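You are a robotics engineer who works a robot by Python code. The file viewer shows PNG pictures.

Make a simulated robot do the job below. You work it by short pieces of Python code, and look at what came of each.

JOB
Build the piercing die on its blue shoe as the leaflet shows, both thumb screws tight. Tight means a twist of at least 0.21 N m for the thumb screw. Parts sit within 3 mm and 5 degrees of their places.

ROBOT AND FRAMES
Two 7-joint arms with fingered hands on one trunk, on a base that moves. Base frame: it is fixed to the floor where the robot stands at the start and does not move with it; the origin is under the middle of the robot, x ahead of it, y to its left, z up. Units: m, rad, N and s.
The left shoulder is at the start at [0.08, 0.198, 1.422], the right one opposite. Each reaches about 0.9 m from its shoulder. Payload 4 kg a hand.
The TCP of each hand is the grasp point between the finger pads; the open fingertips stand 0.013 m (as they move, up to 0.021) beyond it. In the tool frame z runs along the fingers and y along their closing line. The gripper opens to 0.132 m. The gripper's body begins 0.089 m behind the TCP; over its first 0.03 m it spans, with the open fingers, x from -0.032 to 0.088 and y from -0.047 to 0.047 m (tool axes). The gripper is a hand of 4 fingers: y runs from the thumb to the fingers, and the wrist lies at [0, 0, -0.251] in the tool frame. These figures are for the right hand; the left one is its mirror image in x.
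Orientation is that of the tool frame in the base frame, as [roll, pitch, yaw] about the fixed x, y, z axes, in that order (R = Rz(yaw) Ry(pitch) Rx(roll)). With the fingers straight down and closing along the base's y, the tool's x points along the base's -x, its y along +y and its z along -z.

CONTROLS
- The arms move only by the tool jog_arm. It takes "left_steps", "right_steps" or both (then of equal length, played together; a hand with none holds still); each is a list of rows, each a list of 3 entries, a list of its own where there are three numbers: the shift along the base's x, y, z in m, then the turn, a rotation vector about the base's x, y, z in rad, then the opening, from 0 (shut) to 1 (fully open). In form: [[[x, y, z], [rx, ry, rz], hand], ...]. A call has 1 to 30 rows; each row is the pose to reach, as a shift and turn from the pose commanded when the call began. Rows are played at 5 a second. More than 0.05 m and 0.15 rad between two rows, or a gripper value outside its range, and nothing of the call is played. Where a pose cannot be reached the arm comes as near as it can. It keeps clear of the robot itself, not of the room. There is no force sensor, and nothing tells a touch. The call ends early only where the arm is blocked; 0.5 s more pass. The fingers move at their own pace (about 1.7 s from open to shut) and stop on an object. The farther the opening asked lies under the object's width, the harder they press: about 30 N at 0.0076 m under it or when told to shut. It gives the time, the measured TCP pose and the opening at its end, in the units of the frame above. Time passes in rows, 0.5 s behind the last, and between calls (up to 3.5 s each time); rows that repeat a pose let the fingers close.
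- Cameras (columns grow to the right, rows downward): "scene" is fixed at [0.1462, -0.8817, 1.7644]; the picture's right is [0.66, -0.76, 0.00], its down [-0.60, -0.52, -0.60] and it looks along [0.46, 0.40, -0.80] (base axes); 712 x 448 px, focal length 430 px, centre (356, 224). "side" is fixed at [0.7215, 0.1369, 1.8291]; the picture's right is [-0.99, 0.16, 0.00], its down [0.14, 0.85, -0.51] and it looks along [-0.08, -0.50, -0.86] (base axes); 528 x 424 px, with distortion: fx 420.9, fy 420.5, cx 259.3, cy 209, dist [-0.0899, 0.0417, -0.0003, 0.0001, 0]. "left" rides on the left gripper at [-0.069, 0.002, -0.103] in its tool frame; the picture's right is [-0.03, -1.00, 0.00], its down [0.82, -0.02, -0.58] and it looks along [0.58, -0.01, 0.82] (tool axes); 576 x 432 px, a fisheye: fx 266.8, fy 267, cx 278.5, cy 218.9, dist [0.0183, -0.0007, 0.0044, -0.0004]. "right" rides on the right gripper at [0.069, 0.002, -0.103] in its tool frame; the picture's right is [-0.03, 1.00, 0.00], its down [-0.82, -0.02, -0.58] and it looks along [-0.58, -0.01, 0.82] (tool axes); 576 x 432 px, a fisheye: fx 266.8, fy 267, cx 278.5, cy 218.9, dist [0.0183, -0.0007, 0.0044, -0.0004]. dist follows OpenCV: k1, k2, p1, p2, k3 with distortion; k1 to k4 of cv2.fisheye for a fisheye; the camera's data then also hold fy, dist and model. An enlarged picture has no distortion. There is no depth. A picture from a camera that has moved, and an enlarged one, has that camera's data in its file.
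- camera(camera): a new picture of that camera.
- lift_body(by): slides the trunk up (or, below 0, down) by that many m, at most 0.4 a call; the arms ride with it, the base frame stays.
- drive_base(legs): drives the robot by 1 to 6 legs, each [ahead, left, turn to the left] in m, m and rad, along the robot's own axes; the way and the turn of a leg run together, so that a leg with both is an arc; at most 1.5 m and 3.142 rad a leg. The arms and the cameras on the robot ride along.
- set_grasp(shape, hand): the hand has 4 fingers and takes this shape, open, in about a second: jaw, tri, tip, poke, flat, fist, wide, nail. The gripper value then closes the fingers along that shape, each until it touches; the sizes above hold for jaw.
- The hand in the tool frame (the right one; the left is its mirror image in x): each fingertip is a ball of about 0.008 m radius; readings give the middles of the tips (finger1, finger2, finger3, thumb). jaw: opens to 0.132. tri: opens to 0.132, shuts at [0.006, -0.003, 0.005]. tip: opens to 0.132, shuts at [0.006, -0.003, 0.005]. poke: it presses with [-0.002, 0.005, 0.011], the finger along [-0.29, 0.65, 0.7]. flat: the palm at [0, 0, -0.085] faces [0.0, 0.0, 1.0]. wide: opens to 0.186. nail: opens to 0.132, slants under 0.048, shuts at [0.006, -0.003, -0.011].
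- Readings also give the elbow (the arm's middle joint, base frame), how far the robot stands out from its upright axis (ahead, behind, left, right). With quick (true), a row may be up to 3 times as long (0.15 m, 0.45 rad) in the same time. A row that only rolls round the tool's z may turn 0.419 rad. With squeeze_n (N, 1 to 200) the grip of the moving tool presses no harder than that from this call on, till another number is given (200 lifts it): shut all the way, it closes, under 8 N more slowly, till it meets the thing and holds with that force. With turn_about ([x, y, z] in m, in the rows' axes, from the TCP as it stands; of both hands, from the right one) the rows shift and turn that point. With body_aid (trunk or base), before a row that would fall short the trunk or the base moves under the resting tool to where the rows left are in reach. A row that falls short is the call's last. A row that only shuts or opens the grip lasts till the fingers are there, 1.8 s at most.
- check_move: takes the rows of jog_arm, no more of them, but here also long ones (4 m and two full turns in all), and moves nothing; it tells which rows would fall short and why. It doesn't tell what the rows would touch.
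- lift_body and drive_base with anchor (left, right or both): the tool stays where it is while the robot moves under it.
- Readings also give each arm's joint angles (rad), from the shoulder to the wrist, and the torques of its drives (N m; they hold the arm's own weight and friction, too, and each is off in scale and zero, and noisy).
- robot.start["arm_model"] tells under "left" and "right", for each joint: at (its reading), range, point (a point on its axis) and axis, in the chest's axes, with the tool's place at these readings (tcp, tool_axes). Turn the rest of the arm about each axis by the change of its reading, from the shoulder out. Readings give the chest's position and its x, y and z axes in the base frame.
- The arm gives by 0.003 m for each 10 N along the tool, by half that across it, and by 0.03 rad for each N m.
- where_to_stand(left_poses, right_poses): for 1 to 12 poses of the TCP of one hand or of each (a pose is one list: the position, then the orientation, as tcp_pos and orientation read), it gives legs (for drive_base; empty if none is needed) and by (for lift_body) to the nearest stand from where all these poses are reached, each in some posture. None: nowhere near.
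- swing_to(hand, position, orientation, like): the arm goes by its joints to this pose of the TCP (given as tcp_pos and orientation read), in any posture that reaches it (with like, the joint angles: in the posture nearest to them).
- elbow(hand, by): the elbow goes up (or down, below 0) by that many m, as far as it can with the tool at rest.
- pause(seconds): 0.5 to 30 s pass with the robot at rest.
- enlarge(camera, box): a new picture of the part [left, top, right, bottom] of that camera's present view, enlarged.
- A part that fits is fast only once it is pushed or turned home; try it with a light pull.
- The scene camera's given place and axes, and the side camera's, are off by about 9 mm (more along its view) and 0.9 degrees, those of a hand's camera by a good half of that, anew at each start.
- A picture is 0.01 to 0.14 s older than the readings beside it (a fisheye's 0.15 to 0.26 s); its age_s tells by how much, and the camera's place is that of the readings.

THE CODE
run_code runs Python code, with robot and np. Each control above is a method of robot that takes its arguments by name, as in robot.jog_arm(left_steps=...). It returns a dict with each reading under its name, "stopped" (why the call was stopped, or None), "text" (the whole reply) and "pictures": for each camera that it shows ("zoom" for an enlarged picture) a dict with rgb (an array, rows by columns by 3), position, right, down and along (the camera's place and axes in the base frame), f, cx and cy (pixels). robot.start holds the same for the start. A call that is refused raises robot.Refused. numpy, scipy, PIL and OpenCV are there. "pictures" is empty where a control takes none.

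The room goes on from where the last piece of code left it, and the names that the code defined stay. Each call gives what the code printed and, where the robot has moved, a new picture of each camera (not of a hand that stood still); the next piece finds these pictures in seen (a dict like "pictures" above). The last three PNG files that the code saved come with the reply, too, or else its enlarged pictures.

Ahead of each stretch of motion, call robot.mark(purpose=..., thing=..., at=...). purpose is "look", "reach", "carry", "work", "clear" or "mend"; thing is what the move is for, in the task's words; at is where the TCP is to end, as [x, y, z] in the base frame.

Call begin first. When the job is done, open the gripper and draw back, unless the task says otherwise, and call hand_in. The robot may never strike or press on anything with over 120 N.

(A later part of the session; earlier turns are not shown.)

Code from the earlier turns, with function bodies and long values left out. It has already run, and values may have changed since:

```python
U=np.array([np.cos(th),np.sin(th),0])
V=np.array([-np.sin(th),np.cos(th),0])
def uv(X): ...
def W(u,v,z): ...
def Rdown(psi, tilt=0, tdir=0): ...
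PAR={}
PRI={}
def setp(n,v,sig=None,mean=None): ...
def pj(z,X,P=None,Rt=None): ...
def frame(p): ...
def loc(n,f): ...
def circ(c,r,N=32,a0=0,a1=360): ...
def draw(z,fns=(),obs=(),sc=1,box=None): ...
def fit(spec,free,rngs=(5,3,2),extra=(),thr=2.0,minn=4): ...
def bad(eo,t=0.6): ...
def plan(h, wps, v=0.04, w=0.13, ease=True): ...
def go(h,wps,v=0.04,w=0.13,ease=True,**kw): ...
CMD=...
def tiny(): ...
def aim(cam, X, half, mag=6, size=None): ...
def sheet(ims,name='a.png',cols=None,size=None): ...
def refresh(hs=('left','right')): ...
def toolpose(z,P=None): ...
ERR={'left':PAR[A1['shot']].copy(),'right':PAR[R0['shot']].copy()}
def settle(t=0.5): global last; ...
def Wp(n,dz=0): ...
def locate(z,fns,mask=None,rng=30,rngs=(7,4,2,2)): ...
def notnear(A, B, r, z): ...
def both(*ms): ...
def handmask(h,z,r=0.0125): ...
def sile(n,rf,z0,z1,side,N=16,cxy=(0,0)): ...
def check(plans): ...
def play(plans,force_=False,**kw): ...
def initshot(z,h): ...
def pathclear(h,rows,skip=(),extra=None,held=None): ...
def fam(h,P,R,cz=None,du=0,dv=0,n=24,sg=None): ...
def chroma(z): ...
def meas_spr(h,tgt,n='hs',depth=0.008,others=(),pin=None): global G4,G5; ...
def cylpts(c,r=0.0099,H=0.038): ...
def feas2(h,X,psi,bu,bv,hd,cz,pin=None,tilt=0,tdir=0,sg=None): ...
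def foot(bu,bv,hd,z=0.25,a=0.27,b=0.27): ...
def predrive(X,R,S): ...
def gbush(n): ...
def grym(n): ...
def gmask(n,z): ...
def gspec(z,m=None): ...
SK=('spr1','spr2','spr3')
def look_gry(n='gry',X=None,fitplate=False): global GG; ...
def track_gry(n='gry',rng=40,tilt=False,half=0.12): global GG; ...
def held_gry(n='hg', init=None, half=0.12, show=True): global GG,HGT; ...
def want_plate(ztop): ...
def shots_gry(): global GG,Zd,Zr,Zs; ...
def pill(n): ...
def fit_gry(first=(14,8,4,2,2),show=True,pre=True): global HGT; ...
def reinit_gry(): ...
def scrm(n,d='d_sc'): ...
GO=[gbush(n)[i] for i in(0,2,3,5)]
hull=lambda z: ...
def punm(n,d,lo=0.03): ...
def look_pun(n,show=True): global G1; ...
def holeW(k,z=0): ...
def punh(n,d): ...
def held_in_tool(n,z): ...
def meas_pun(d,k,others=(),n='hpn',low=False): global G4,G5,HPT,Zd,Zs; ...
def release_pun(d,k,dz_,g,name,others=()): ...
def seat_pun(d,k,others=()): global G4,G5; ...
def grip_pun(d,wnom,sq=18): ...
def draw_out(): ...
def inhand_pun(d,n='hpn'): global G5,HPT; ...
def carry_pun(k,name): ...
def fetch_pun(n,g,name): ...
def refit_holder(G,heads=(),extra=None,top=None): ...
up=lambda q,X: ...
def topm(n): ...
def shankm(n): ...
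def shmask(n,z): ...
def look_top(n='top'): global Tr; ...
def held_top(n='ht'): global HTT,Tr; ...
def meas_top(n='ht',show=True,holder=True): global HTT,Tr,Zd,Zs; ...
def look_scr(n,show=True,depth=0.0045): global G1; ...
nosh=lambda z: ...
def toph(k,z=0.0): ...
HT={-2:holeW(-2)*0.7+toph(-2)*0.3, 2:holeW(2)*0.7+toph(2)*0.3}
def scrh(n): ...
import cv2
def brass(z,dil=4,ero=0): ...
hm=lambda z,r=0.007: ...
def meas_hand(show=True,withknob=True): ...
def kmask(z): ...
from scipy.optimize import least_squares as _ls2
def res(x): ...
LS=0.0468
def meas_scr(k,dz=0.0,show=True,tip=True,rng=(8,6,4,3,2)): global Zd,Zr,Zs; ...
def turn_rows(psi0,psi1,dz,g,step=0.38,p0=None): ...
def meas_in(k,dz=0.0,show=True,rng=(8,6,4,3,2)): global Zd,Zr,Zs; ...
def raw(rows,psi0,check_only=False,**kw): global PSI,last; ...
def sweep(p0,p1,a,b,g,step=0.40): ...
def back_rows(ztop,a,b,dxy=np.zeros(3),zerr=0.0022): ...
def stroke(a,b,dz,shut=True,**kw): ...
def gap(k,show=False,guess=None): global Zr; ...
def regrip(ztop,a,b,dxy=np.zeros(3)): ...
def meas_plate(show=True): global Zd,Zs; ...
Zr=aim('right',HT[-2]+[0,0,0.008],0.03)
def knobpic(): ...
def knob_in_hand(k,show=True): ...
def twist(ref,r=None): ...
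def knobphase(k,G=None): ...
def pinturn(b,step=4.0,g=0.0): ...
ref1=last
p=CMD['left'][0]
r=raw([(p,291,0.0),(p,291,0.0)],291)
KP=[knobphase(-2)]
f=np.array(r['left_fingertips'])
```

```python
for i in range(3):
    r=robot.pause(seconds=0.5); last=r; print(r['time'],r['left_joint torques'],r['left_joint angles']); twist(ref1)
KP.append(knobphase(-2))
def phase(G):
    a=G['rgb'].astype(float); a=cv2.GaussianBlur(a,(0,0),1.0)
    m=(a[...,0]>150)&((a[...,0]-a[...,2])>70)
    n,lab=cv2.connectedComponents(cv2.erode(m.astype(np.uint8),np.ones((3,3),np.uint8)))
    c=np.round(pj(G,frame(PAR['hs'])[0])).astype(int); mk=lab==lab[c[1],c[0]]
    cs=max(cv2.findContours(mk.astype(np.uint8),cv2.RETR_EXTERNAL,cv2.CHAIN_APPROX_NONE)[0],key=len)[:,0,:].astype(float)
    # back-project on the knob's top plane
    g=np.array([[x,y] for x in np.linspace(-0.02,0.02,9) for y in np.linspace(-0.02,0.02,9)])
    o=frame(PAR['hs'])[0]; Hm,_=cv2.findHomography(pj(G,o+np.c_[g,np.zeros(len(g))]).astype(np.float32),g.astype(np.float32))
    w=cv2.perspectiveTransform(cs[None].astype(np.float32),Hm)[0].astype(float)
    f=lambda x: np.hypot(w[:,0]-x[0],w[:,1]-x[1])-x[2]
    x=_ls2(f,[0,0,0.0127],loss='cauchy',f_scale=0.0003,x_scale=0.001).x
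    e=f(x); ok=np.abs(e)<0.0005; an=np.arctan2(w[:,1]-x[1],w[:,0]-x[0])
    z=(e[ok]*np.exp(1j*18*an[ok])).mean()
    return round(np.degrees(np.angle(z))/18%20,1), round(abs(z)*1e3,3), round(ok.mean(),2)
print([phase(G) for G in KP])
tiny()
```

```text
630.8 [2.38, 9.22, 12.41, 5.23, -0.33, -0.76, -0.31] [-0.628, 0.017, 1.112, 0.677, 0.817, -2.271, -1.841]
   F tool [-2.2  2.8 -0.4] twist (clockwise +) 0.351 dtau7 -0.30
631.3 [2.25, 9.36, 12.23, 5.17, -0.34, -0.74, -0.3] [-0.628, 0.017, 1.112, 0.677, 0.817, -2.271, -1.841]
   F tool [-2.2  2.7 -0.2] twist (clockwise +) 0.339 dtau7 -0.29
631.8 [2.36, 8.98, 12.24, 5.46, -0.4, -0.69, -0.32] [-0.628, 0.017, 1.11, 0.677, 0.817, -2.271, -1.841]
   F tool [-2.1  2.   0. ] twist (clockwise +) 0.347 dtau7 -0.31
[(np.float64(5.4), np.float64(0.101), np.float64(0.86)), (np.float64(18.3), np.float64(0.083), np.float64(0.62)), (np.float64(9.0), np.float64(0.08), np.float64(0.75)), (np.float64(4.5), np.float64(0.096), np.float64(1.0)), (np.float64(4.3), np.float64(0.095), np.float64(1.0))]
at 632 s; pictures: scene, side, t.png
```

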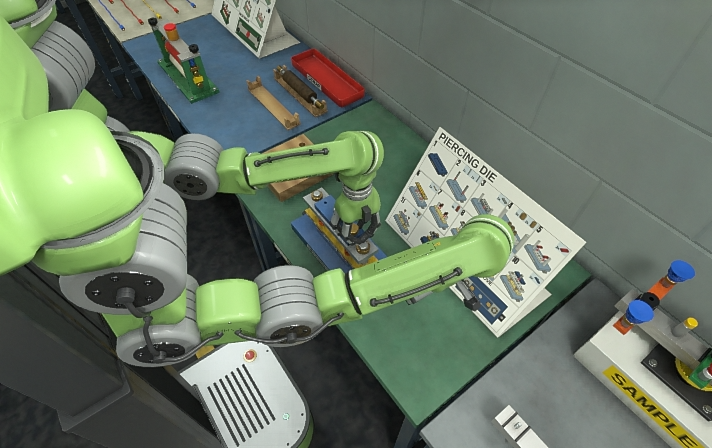

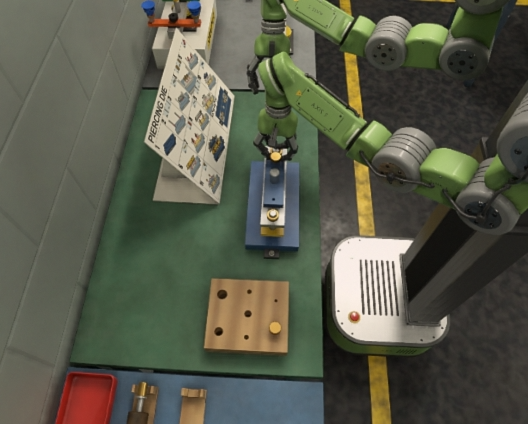

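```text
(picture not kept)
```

```python
p,R,_=CMD['left']
S2=Wp('scr2',0.0)
E=np.array([-0.005,-0.0014,0.0004])
hov=S2+[0,0,0.028]-E
wps=[(p+[0,0,0.02],R,0.040,0.012),(p+[0,0,0.045]+0.02*V,Rdown(275),0.036,0.03),(W(0.0,0.10,1.03),Rdown(315),0.03),(W(-0.006,0.27,0.985),Rdown(365),0.026),(hov+[0,0,0.02],Rdown(390),0.026),(hov,Rdown(390),0.026,0.015)]
rows=plan('left',wps,v=0.04,w=0.14)
rows=[(p,R,0.040),(p,R,0.040)]+rows
print(len(rows),check({'left':rows})); pathclear('left',rows,skip=SK)
print(np.round(fam('left',S2,Rdown(390)),2))
```

```text
23 (True, 'every row is in reach')
{'pA': (9, 2), 'pB': (49, 12), 'wood': (37, 22), 'pun': (20, 22)} rows 23
[[ 0.39 -0.38  1.26  0.71  0.63 -1.93 -0.81]
 [ 0.39 -0.31  1.04  0.93  0.69 -2.05 -0.74]
 [ 0.39 -0.23  0.87  1.09  0.74 -2.14 -0.69]
 [ 0.39 -0.16  0.71  1.22  0.78 -2.21 -0.65]
 [ 0.39 -0.09  0.55  1.34  0.82 -2.27 -0.61]
 [ 0.39 -0.02  0.41  1.45  0.85 -2.31 -0.58]
 [ 0.39  0.05  0.26  1.54  0.88 -2.35 -0.56]
 [ 0.39  0.12  0.12  1.63  0.9  -2.38 -0.54]
 [ 0.39  0.19 -0.02  1.71  0.91 -2.4  -0.52]
 [ 0.39  0.26 -0.16  1.79  0.92 -2.41 -0.52]
 [ 0.39  0.33 -0.3   1.86  0.92 -2.41 -0.52]
 [ 0.39  0.4  -0.44  1.92  0.91 -2.4  -0.53]]
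at 632 s; pictures: scene, side
```

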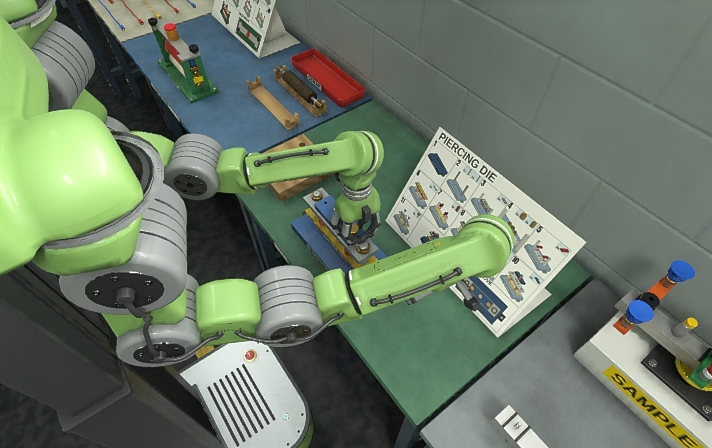

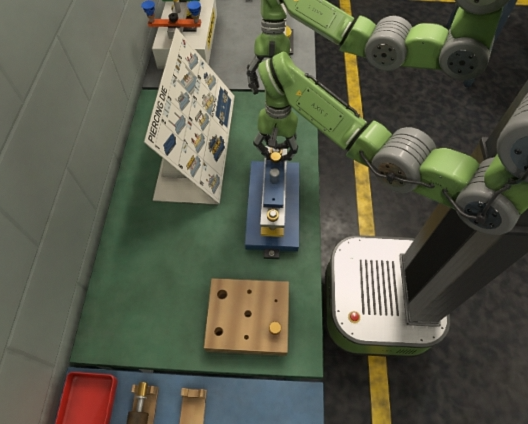

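```python
robot.mark(purpose='clear',thing='first thumb screw',at=[float(x) for x in p+[0,0,0.045]])
r=play({'left':rows[:1]}); print(r['left_fingertips'])
f=np.array(r['left_fingertips'])
assert f[0,1]>0.024 and f[3,1]<-0.024
robot.mark(purpose='reach',thing='second thumb screw',at=[float(x) for x in hov])
r=play({'left':rows[2:]}); PSI=390
ERR['left']=np.array([0.002,0.0,-0.007,-0.005,-0.0014,0.0004])
d=look_scr('scr2',True,0.0055); print(np.round(d*1000,2))
```

```text
left t 633.3 cmd [ 0.0065 -0.0772  0.9758] psi 261.0 read-cmd mm [-2.7 -2.2  1.4] rot [ 0.003  0.    -0.005] open 0.0406 chest z 1.4
   q [-0.628, 0.017, 1.11, 0.677, 0.819, -2.272, -1.848] tau [2.28, 10.82, 12.98, 5.92, -0.29, 0.06, 0.01]
[[-0.0182, 0.0292, 0.0046], [0.0177, 0.0272, 0.006], [0.0177, -0.0275, 0.0055], [-0.0185, -0.0282, 0.0048]]
left t 638.4 cmd [-0.0076  0.3524  0.9103] psi 30.0 read-cmd mm [-3.1 -2.1 -0.3] rot [-0.004 -0.    -0.012] open 0.0259 chest z 1.3995
   q [0.389, -0.414, 1.391, 0.644, 0.658, -1.984, -0.785] tau [2.21, 6.29, 12.84, 5.62, -0.23, 0.04, 0.01]
ERR [ 2.  -0.1 -7.  -3.7 -1.1 -1.8] target - centre (tool) mm [-1.3 -0.1 26.3]
[ -1.25  -0.28 -26.35]
at 639 s; pictures: scene, left, side, a.png
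```

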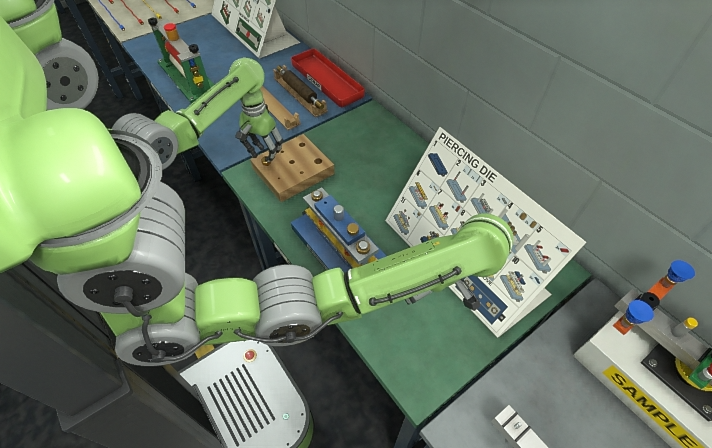

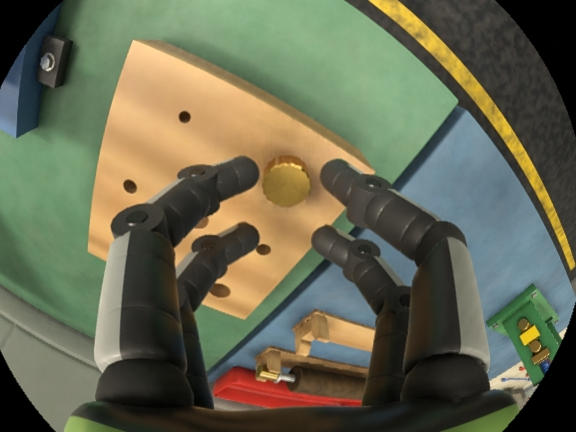

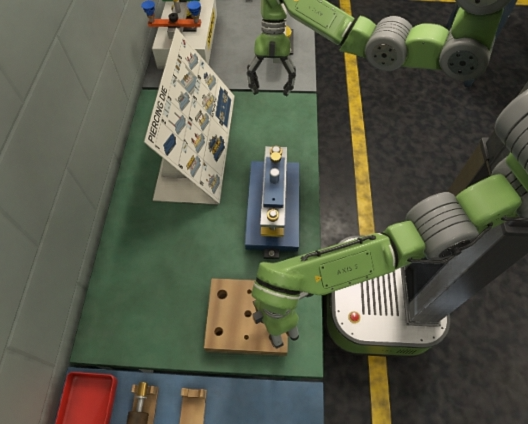

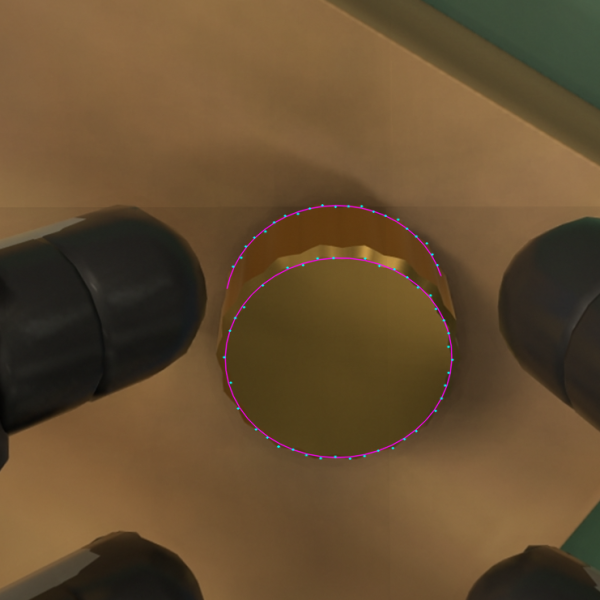

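```python
p,R,g=CMD['left']
q=p+np.array([-0.0007,-0.0003,-0.0272])
robot.mark(purpose='reach',thing='second thumb screw',at=[float(x) for x in q])
go('left',[(q,R,0.026)],v=0.008)
d=look_scr('scr2',True,0.0050); print(np.round(d*1000,2))
```

```text
left t 640.3 cmd [-0.0082  0.3519  0.8831] psi 30.0 read-cmd mm [-1.4 -1.3  0.9] rot [-0.004  0.002 -0.012] open 0.0259 chest z 1.3995
   q [0.387, -0.384, 1.314, 0.635, 0.618, -1.906, -0.827] tau [2.03, 6.3, 12.58, 6.1, -0.32, 0.15, -0.02]
ERR [ 2.2 -0.2 -7.  -3.  -0.9 -0.5] target - centre (tool) mm [-1.3 -0.1 -0.1]
[-1.27 -0.24  0.07]
at 641 s; pictures: scene, left, side, a.png
```

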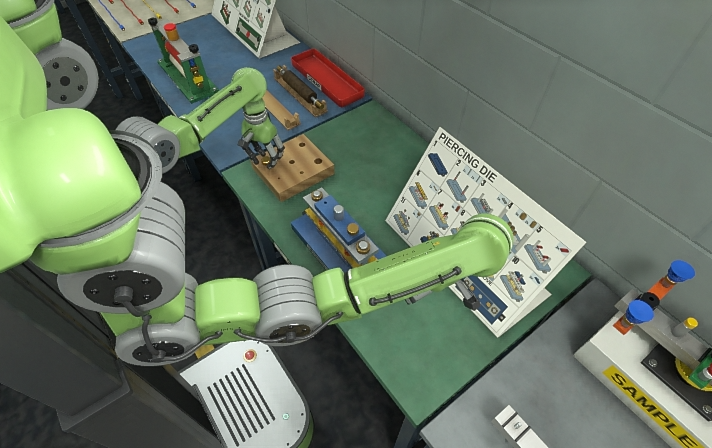

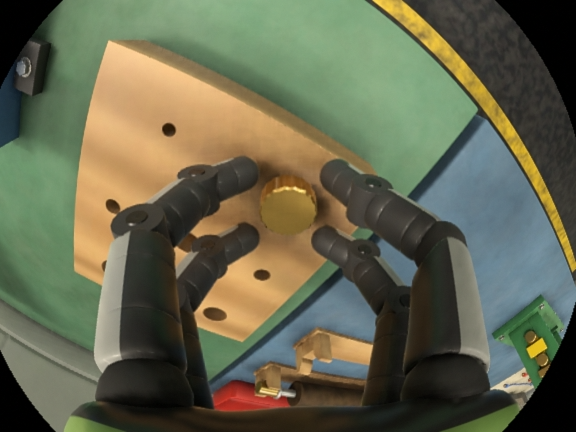

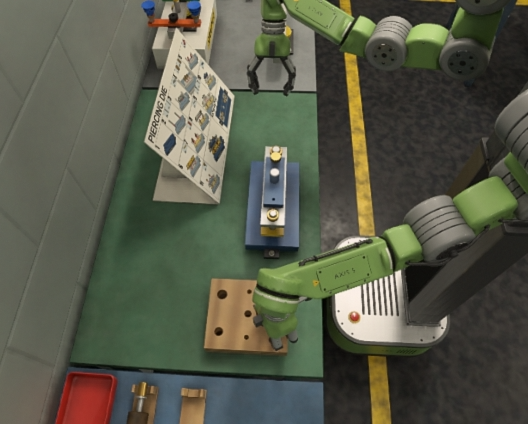

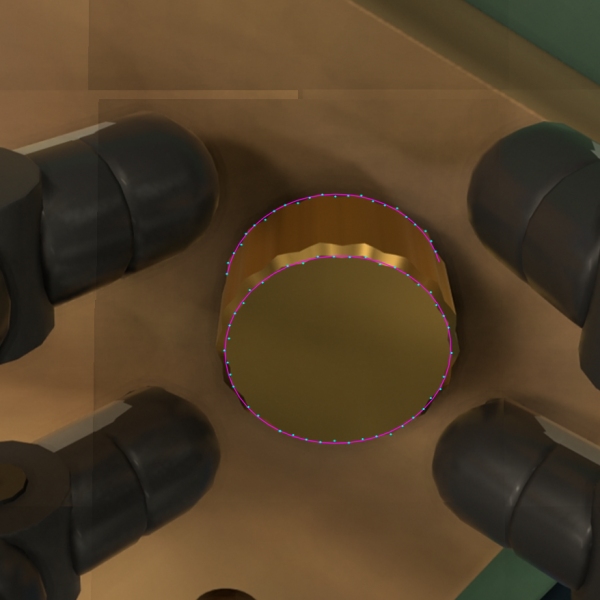

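```python
p,R,g=CMD['left']
p1=p+np.array([-0.0011,-0.0002,-0.0005])
robot.mark(purpose='reach',thing='second thumb screw',at=[float(x) for x in p1])
r=play({'left':[(p1,R,0.016),(p1,R,0.0),(p1,R,0.0),(p1,R,0.0),(p1,R,0.0)]},squeeze_n=20)
print(r['left_opening'],r['left_fingertips'])
f=np.array(r['left_fingertips'])
assert f[0,1]-f[3,1]<0.014 and f[1,1]-f[2,1]<0.014
robot.mark(purpose='carry',thing='second thumb screw',at=[float(x) for x in p1+[0,0,0.012]])
r=play({'left':[(p1+[0,0,z],R,0.0) for z in (0.002,0.005,0.009,0.012)]})
print(r['left_opening'],r['left_fingertips'])
refresh(('left',)); X=Wp('scr2',0.005)
G=aim('left',X,0.04); Zs=aim('scene',X,0.05); Zd=aim('side',X,0.05)
sheet([z['rgb'] for z in (G,Zs,Zd)],'a.png',3,660)
```

```text
left t 642.6 cmd [-0.0092  0.3515  0.8826] psi 30.0 read-cmd mm [-2.8 -1.7  0.6] rot [-0.004  0.002 -0.012] open 0.0001 chest z 1.3995
   q [0.387, -0.389, 1.316, 0.639, 0.616, -1.904, -0.827] tau [2.48, 6.25, 12.71, 6.25, -0.33, -0.02, -0.05]
0.0001 [[-0.0179, 0.0039, 0.005], [0.0184, 0.0033, 0.0037], [0.018, -0.0068, 0.0037], [-0.0199, -0.0051, 0.005]]
left t 643.7 cmd [-0.0092  0.3515  0.8946] psi 30.0 read-cmd mm [-3.2 -2.6  1.9] rot [-0.004 -0.    -0.012] open 0.0001 chest z 1.3995
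   q [0.387, -0.41, 1.358, 0.648, 0.635, -1.943, -0.806] tau [2.54, 6.96, 12.37, 5.65, -0.26, -0.22, 0.01]
0.0001 [[-0.0179, 0.0039, 0.005], [0.0184, 0.0033, 0.0037], [0.018, -0.0068, 0.0037], [-0.0199, -0.0051, 0.005]]
at 644 s; pictures: scene, left, side, a.png
```

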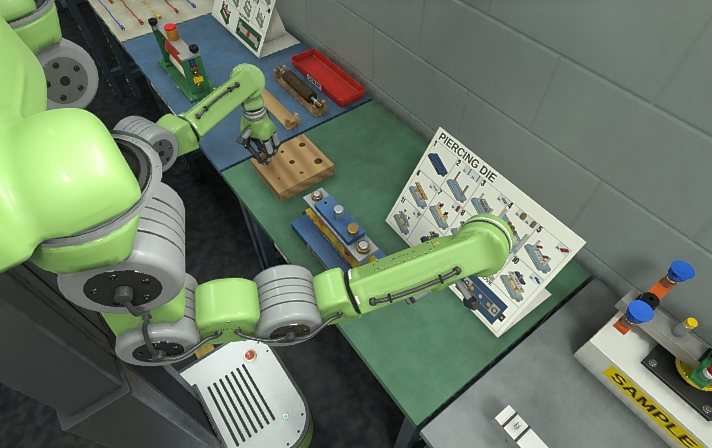

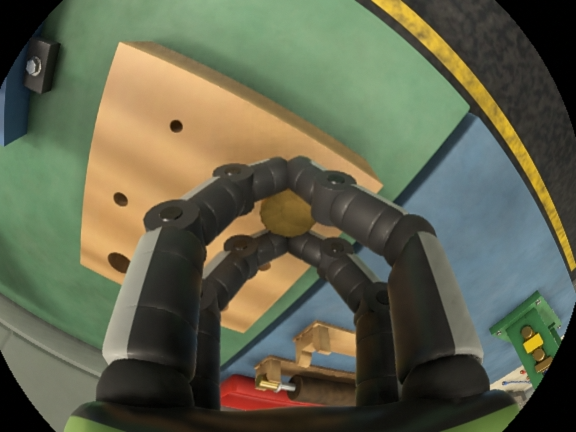

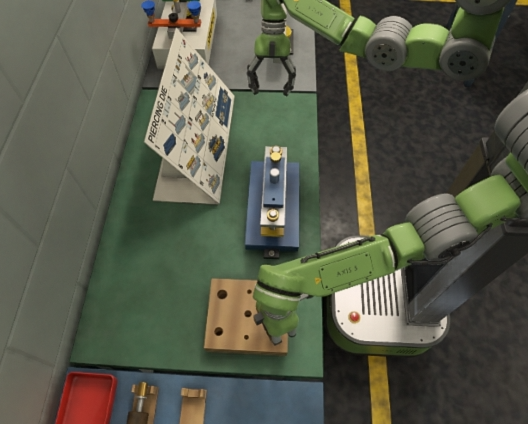

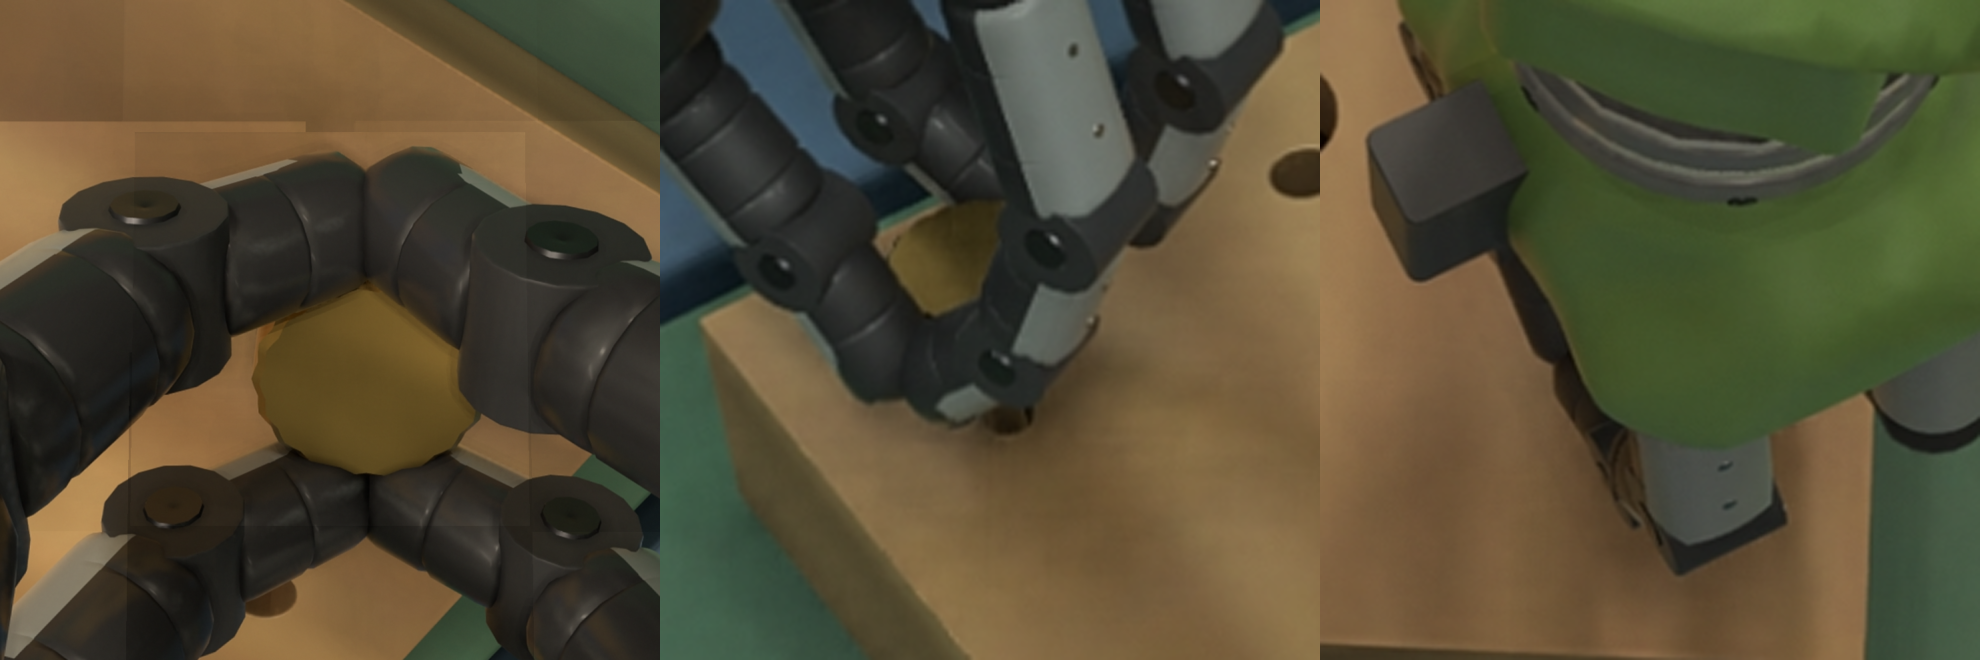

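```python
meas_plate()
HT[2]=holeW(2)*0.6+toph(2)*0.4; HT[2][2]=0.9566; print(np.round(uv(HT[2])*1000,2))
p,R,g=CMD['left']; H=HT[2]
Rh=Rdown(520)
tgt=np.array([H[0],H[1],0.9566+0.012+LS-0.0016])-np.array([-0.0042,-0.0015,0.0018])
wps=[(p+[0,0,0.022],R,0.0,0.010),(W(-0.007,0.31,0.97),Rdown(420),0.0),(W(0.0,0.20,1.025),Rdown(470),0.0),(W(0.007,0.09,1.028),Rdown(510),0.0),(tgt+[0,0,0.008],Rh,0.0,0.02),(tgt,Rh,0.0,0.012)]
rows=plan('left',wps,v=0.035,w=0.14)
print(len(rows),check({'left':rows})); pathclear('left',rows,skip=SK,held=np.array([[0,0,0.02,0.007],[0,0,0.033,0.004],[0,0,0.043,0.004]]))
```

```text
top [ 0.0051 -0.0039  0.9566  1.5736 -0.0002  0.0002] holder [ 0.0046 -0.0044  0.9389  1.57   -0.0014  0.0005] []
-2 top hole [  5.25 -61.92 956.61] holder hole [  4.53 -62.57 938.97]
2 top hole [  4.92  54.07 956.59] holder hole [  4.62  53.83 938.81]
[  4.74  53.93 956.6 ]
21 (True, 'every row is in reach')
{'pB': (21, 18), 'wood': (-4, 1), 'pun': (18, 0)} rows 21
at 644 s; pictures: scene, side, a.png
```

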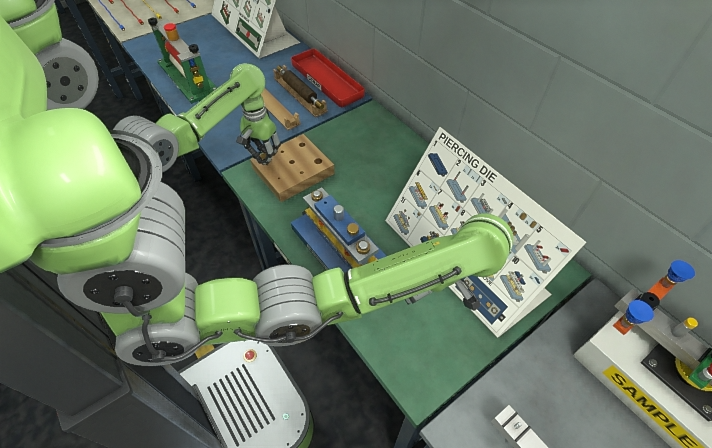

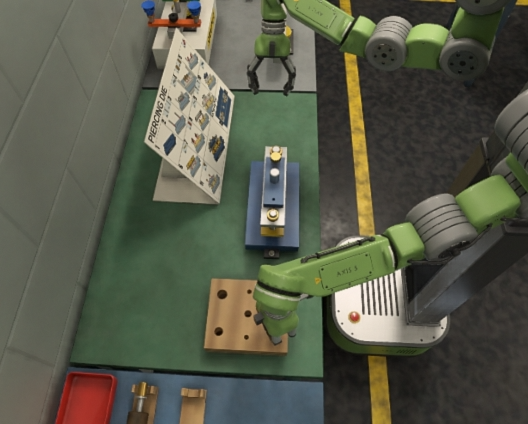

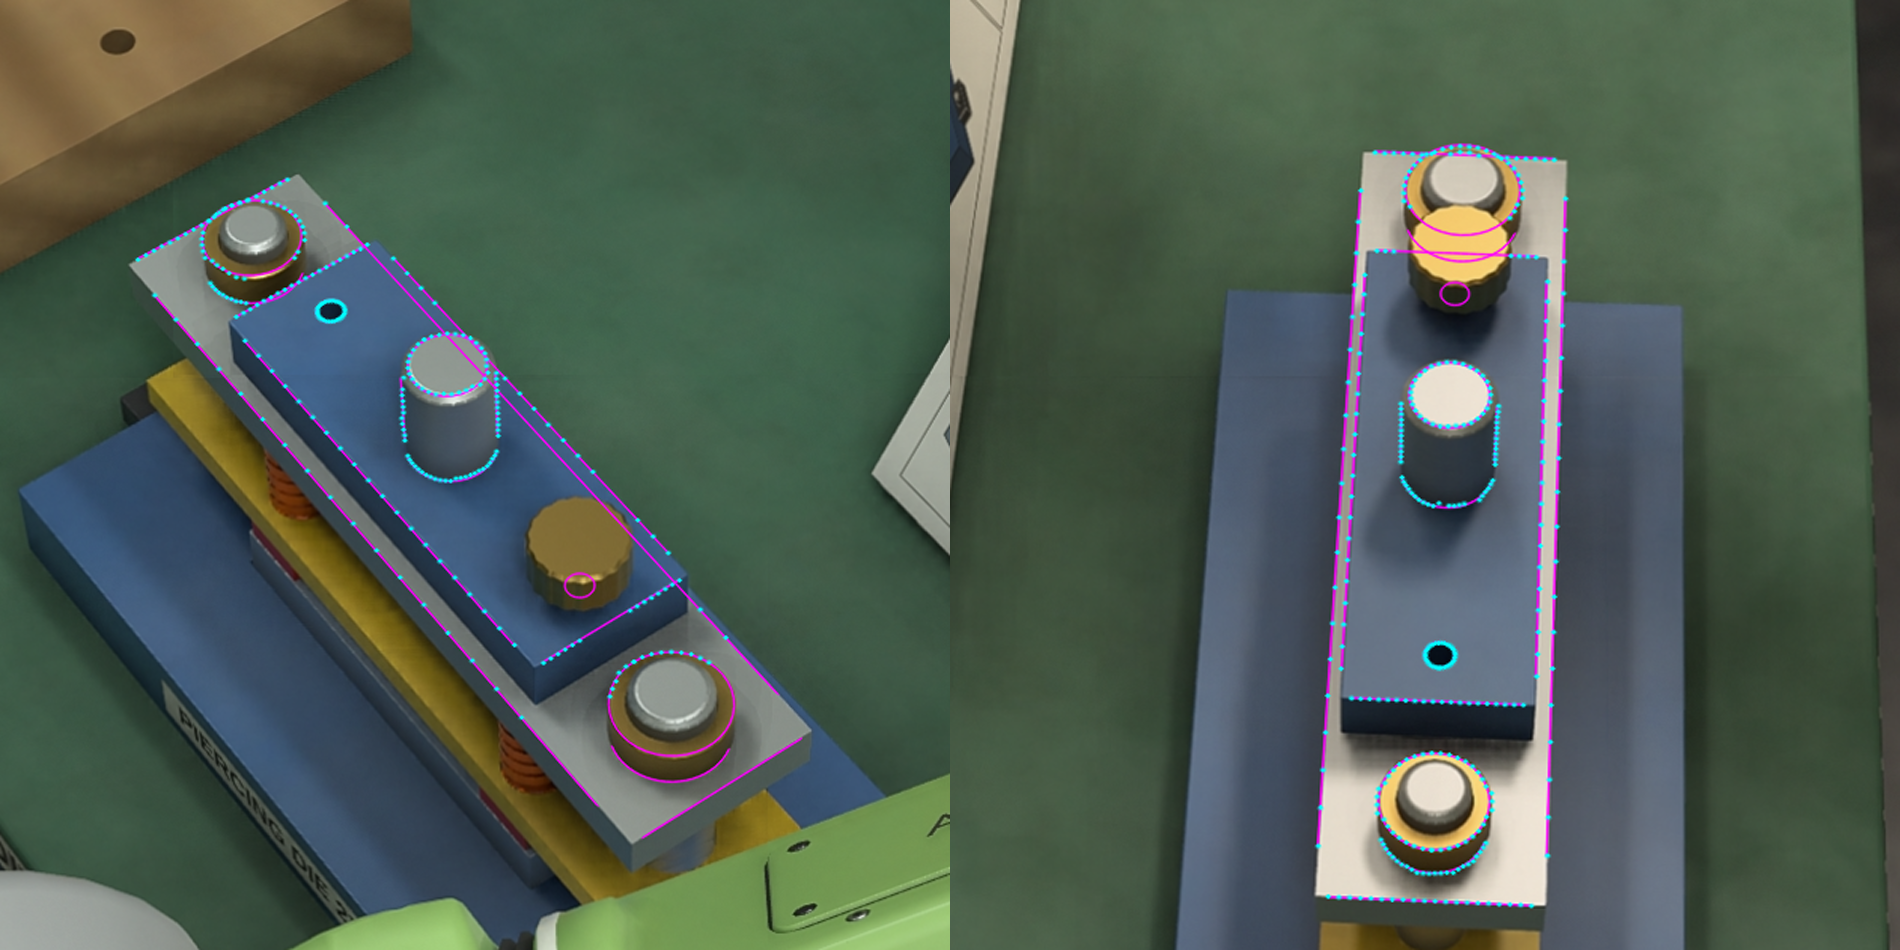

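```python
robot.mark(purpose='carry',thing='second thumb screw',at=[float(x) for x in tgt])
r=play({'left':rows}); PSI=520; print(r['left_opening'],r['left_fingertips'])
settle()
h=uv(HT[2]); PAR['hs']=np.array([h[0],h[1],0.9566+0.012+LS,0.2147,0,0])
meas_scr(2,rng=(14,8,6,4,3,2))
```

```text
left t 648.4 cmd [0.0085 0.0563 1.012 ] psi 160.0 read-cmd mm [-3.3 -2.   1.9] rot [ 0.001 -0.001 -0.006] open 0.0001 chest z 1.3992
   q [-0.363, -0.384, 1.649, 0.55, 0.827, -2.283, 2.414] tau [2.73, 7.05, 13.78, 6.6, -0.18, 0.21, -0.05]
0.0001 [[-0.0176, 0.0055, 0.0054], [0.0178, 0.0036, 0.004], [0.018, -0.0071, 0.005], [-0.0192, -0.0039, 0.0037]]
top-hole [-0.56 -3.29 57.98] tip-hole [-1.18 -3.26 11.19] gap under neck 36.21 sd [0.11 0.14 0.08 0.1  4.16 4.05] [('right0', 1.5)]
at 649 s; pictures: scene, left, side, a.png
```

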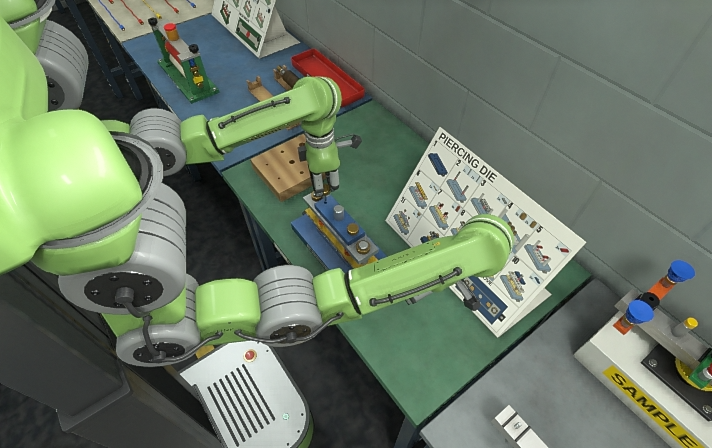

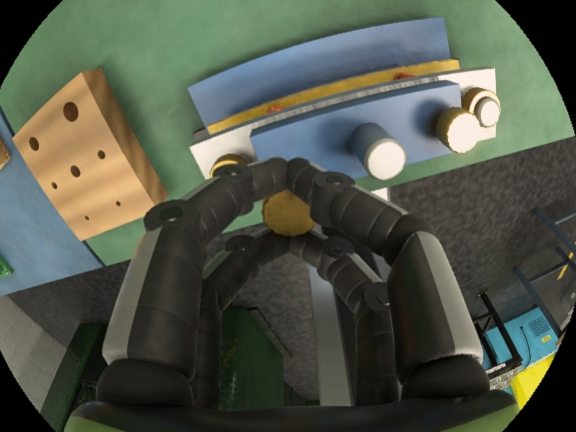

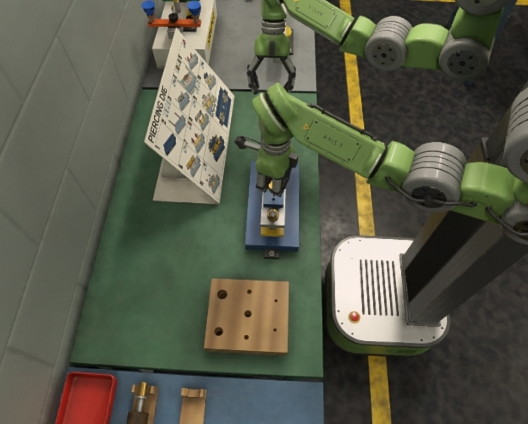

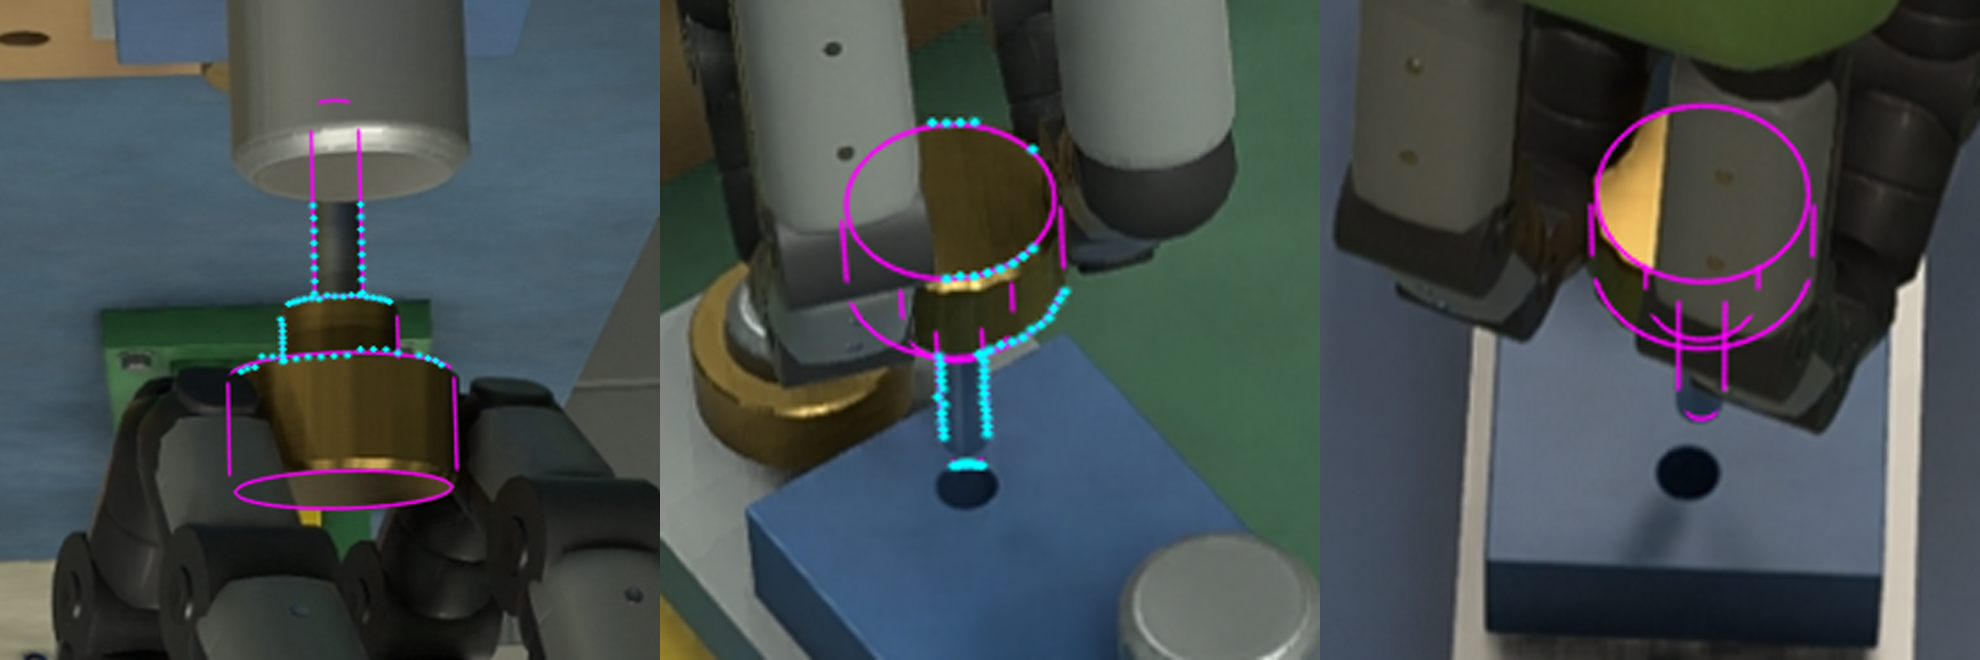

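```python
refresh(('left',))
G4=aim('left',W(0.005,0.01,0.945),0.11,mag=4); initshot(G4,'left'); s=G4['shot']
o=frame(PAR['hs'])[0]
m=both(handmask('left',G4,0.013),notnear(W(0.005,-0.004,0.9565),W(0.005,-0.004,0.991),0.014,G4),notnear(o,o-[0,0,0.02],0.016,G4),notnear(HT[-2],HT[-2]+[0,0,0.022],0.015,G4))
ERR['left']=np.array([0.001,-0.001,-0.006,-0.0042,-0.0015,0.002])
setp('k1',[uv(holeW(-2))[0],uv(holeW(-2))[1],0.9566+PAR['d_sc'][4],0.2147,0,0],[0.001,0.001,0.0005,0.0001,0.001,0.001])
e=locate(G4,topm('ht')+GO,m,30,(8,4,2,2))
eo,sd=fit([(G4,topm('ht')+GO,m),(G4,shankm('ht'),handmask('left',G4,0.013))],[s],(4,3,2))
ERR['left']=PAR[s].copy(); p,R=toolpose(G4)
print('tool',np.round(uv(p)*1000,2),'ERR',np.round(ERR['left']*1000,1),'hole',np.round(uv(HT[2])*1000,2),'hs',np.round(PAR['hs']*1000,2))
G=aim('left',o,0.03)
sheet([draw(G4,topm('ht')+GO+shankm('ht')+scrm('k1'),eo),draw(G,scrm('hs'))],'a.png',2,950)
```

```text
locate ('left', 648.4) [-1.1  2.1 -5.1 -4.3 -1.6  3.8] sd [2.3 2.6 1.  0.1 0.3 0.3] n 55 med 0.39 coarse [-10  -4]
tool [   4.44   53.1  1015.46] ERR [ 1.9  0.5 -7.4 -4.7 -2.2  3.5] hole [  4.74  53.93 956.6 ] hs [   4.18   50.63 1014.58  214.7     0.63   13.34]
at 649 s; pictures: a.png
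```

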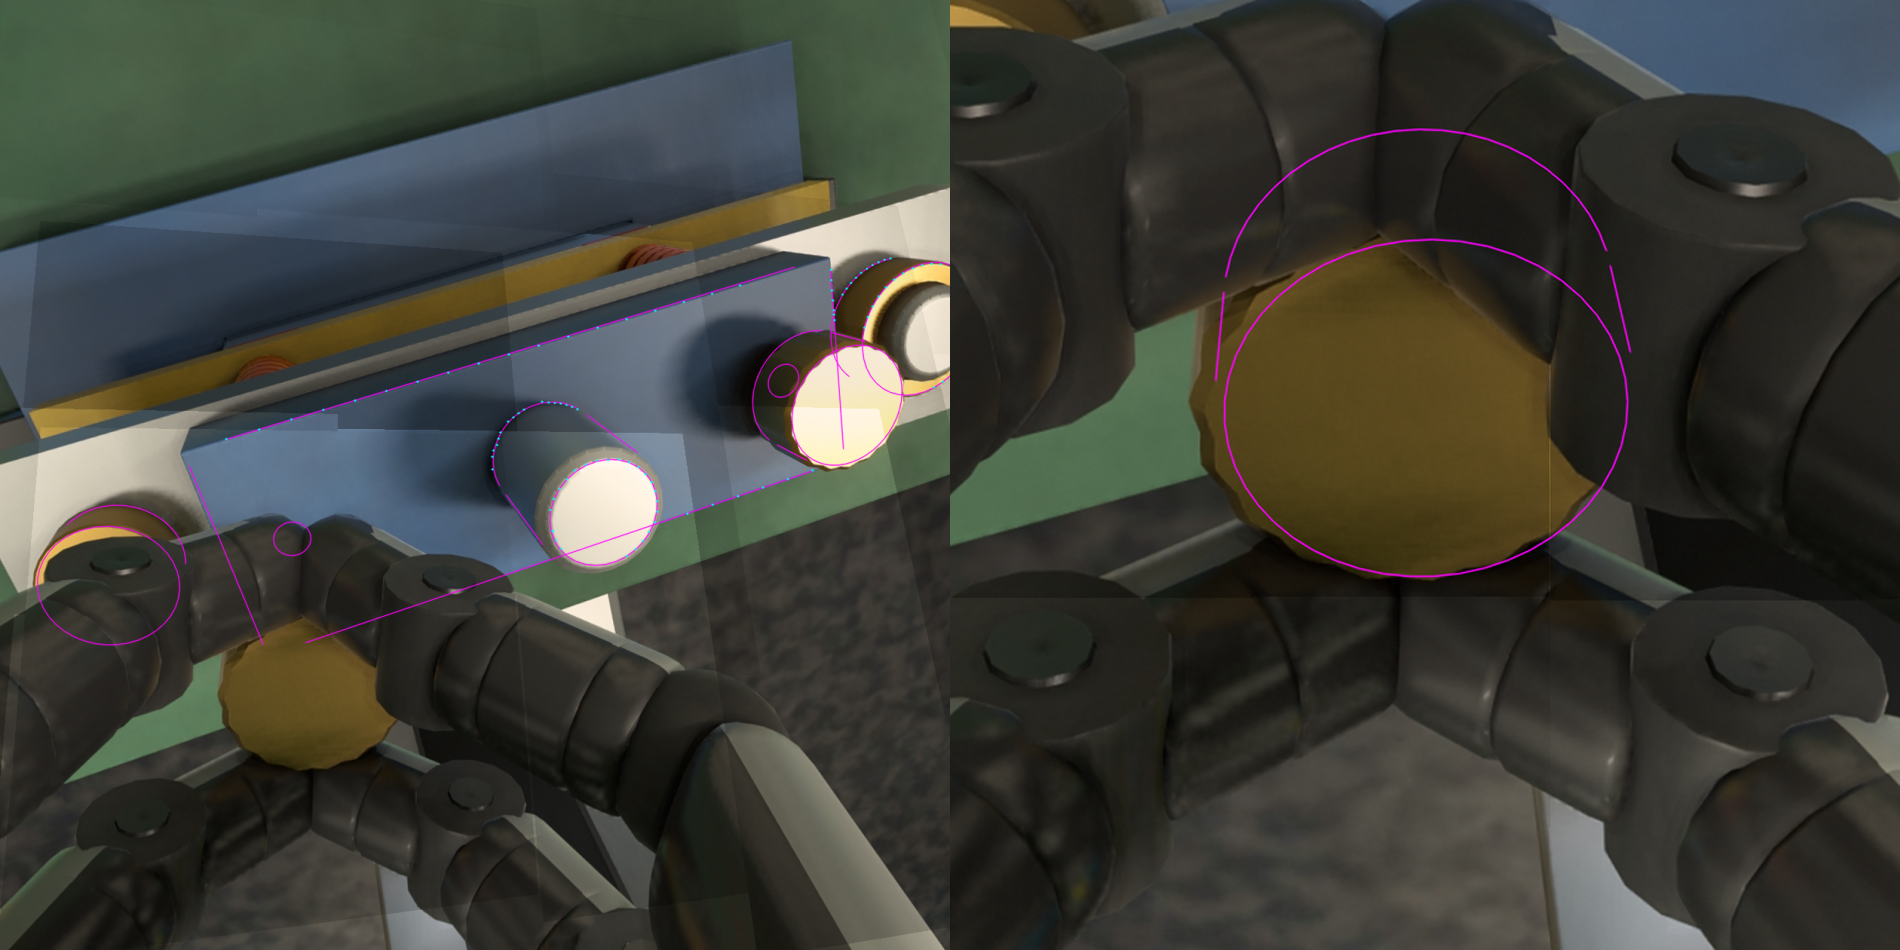

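```python
def meas_scr2(dz=0.0,dxy=(0,0),rng=(8,6,4,3,2),useG=False):
    global Zr,Zs,Zd
    PAR['hs'][2]+=dz; PAR['hs'][:2]+=dxy; setp('hs',list(PAR['hs']),[0.003]*3+[0.0001,0.02,0.02])
    o=frame(PAR['hs'])[0]; X=o-[0,0,0.026]
    Zr=aim('right',X-[0,0,0.005],0.05); Zs=aim('scene',X,0.04); Zd=aim('side',X-[0,0,0.01],0.04)
    sr=Zr['shot']; PRI[sr]=(PAR[sr].copy(),np.array([0.002]*3+[0.0005]*3))
    K,NK,TH=scrh('hs'); up=lambda q,X:X[:,2]>0.9575
    hm=lambda z,r=0.007: handmask('left',z,r)
    shk=lambda z: notnear(W(0.005,-0.004,0.9565),W(0.005,-0.004,0.980),0.0135,z)
    k1=notnear(HT[-2]+[0,0,0.010],HT[-2]+[0,0,0.012],0.017,Zr)
    nohole=lambda z: notnear(HT[2],HT[2]+[0,0,0.0001],0.0040,z)
    spec=[(Zr,K[1:]+NK,both(brass(Zr),hm(Zr,0.009),shk(Zr))),(Zr,TH[:2],both(up,shk(Zr))),(Zr,shankm('ht')[2:],k1),
          (Zs,K,both(brass(Zs),hm(Zs,0.01))),(Zs,TH[:2],both(up,hm(Zs,0.01),notnear(o,o-[0,0,0.010],0.015,Zs))),(Zs,topm('ht')[4:],notnear(o-[0,0,0.02],o-[0,0,LS],0.004,Zs)),
          (Zd,K,both(brass(Zd),hm(Zd,0.009))),(Zd,[TH[2]],nohole(Zd)),(Zd,[sile('hs',lambda P:P['d_s2'][0],-0.042,-0.0455,s_,5) for s_ in (1,-1)],nohole(Zd))]
    if useG: spec.append((G,[loc('hs',lambda P:circ([0,0,-0.0007],0.0132,64))],both(brass(G,8),lambda q,X:(q[:,1]>G['rgb'].shape[0]*0.42)&(q[:,0]<G['rgb'].shape[0]*0.66))))
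    eo,sd=fit(spec,['hs',sr],rng,thr=1.0,minn=3)
    o,Rn=frame(PAR['hs'])
    print('top-hole',np.round((uv(o)-uv(HT[2]))*1000,2),'tip-hole',np.round((uv(o-LS*Rn[:,2])-uv(HT[2]))*1000,2),'sd',np.round(sd['hs']*1000,2),np.round(PAR[sr]*1000,1),bad(eo,1.0))
    sheet([draw(z,K+NK+TH+topm('ht')[4:],eo) for z in (Zr,Zs,Zd)+((G,) if useG else ())],'a.png',4 if useG else 3,500 if useG else 660)
meas_scr2(dxy=(0.0003,0.0008),useG=True,rng=(12,8,6,4,3,2))
```

```text
top-hole [-0.52 -2.99 57.91] tip-hole [-0.88 -2.73 11.12] sd [0.12 0.08 0.12 0.1  3.91 2.98] [-2.5 -1.6 -5.1 -4.6  0.   0.5] [('right0', 1.4)]
at 649 s; pictures: a.png
```

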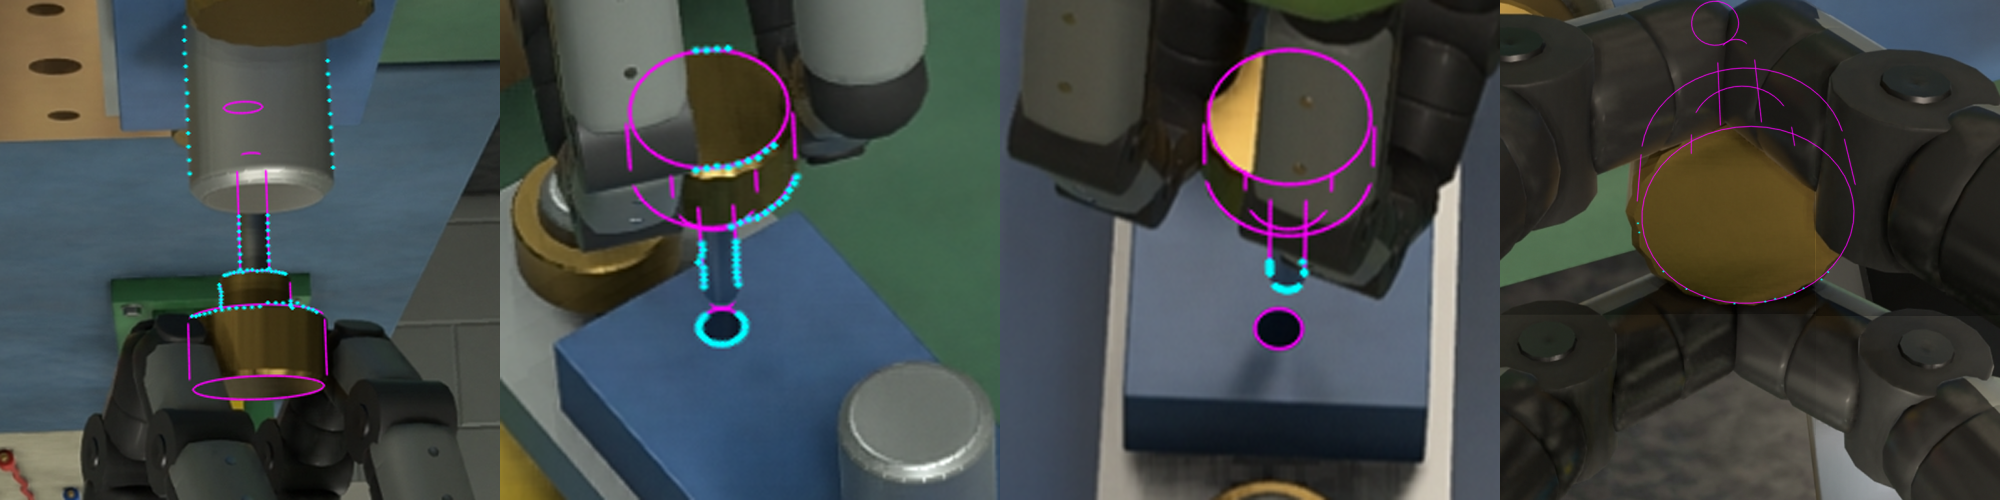

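```python
p,R,g=CMD['left']
dv_=0.0008*U+0.0024*V+np.array([0,0,-0.0081])
robot.mark(purpose='carry',thing='second thumb screw',at=[float(x) for x in p+dv_])
go('left',[(p+dv_,R,0.0)],v=0.004); settle()
meas_scr2(dz=-0.0081,dxy=(0.0008,0.0026))
```

```text
left t 649.9 cmd [0.0093 0.0587 1.0039] psi 160.0 read-cmd mm [-2.  -2.8  2.8] rot [ 0.001 -0.001 -0.008] open 0.0001 chest z 1.3992
   q [-0.356, -0.384, 1.627, 0.559, 0.813, -2.26, 2.389] tau [2.53, 7.97, 13.38, 6.27, -0.26, 0.19, -0.03]
top-hole [ 1.01 -0.25 49.73] tip-hole [0.27 0.18 2.94] sd [0.13 0.12 0.14 0.1  4.61 3.58] [-2.3 -0.6 -5.7 -4.8 -0.   0.6] [('side0', 1.9)]
at 650 s; pictures: scene, left, side, a.png
```

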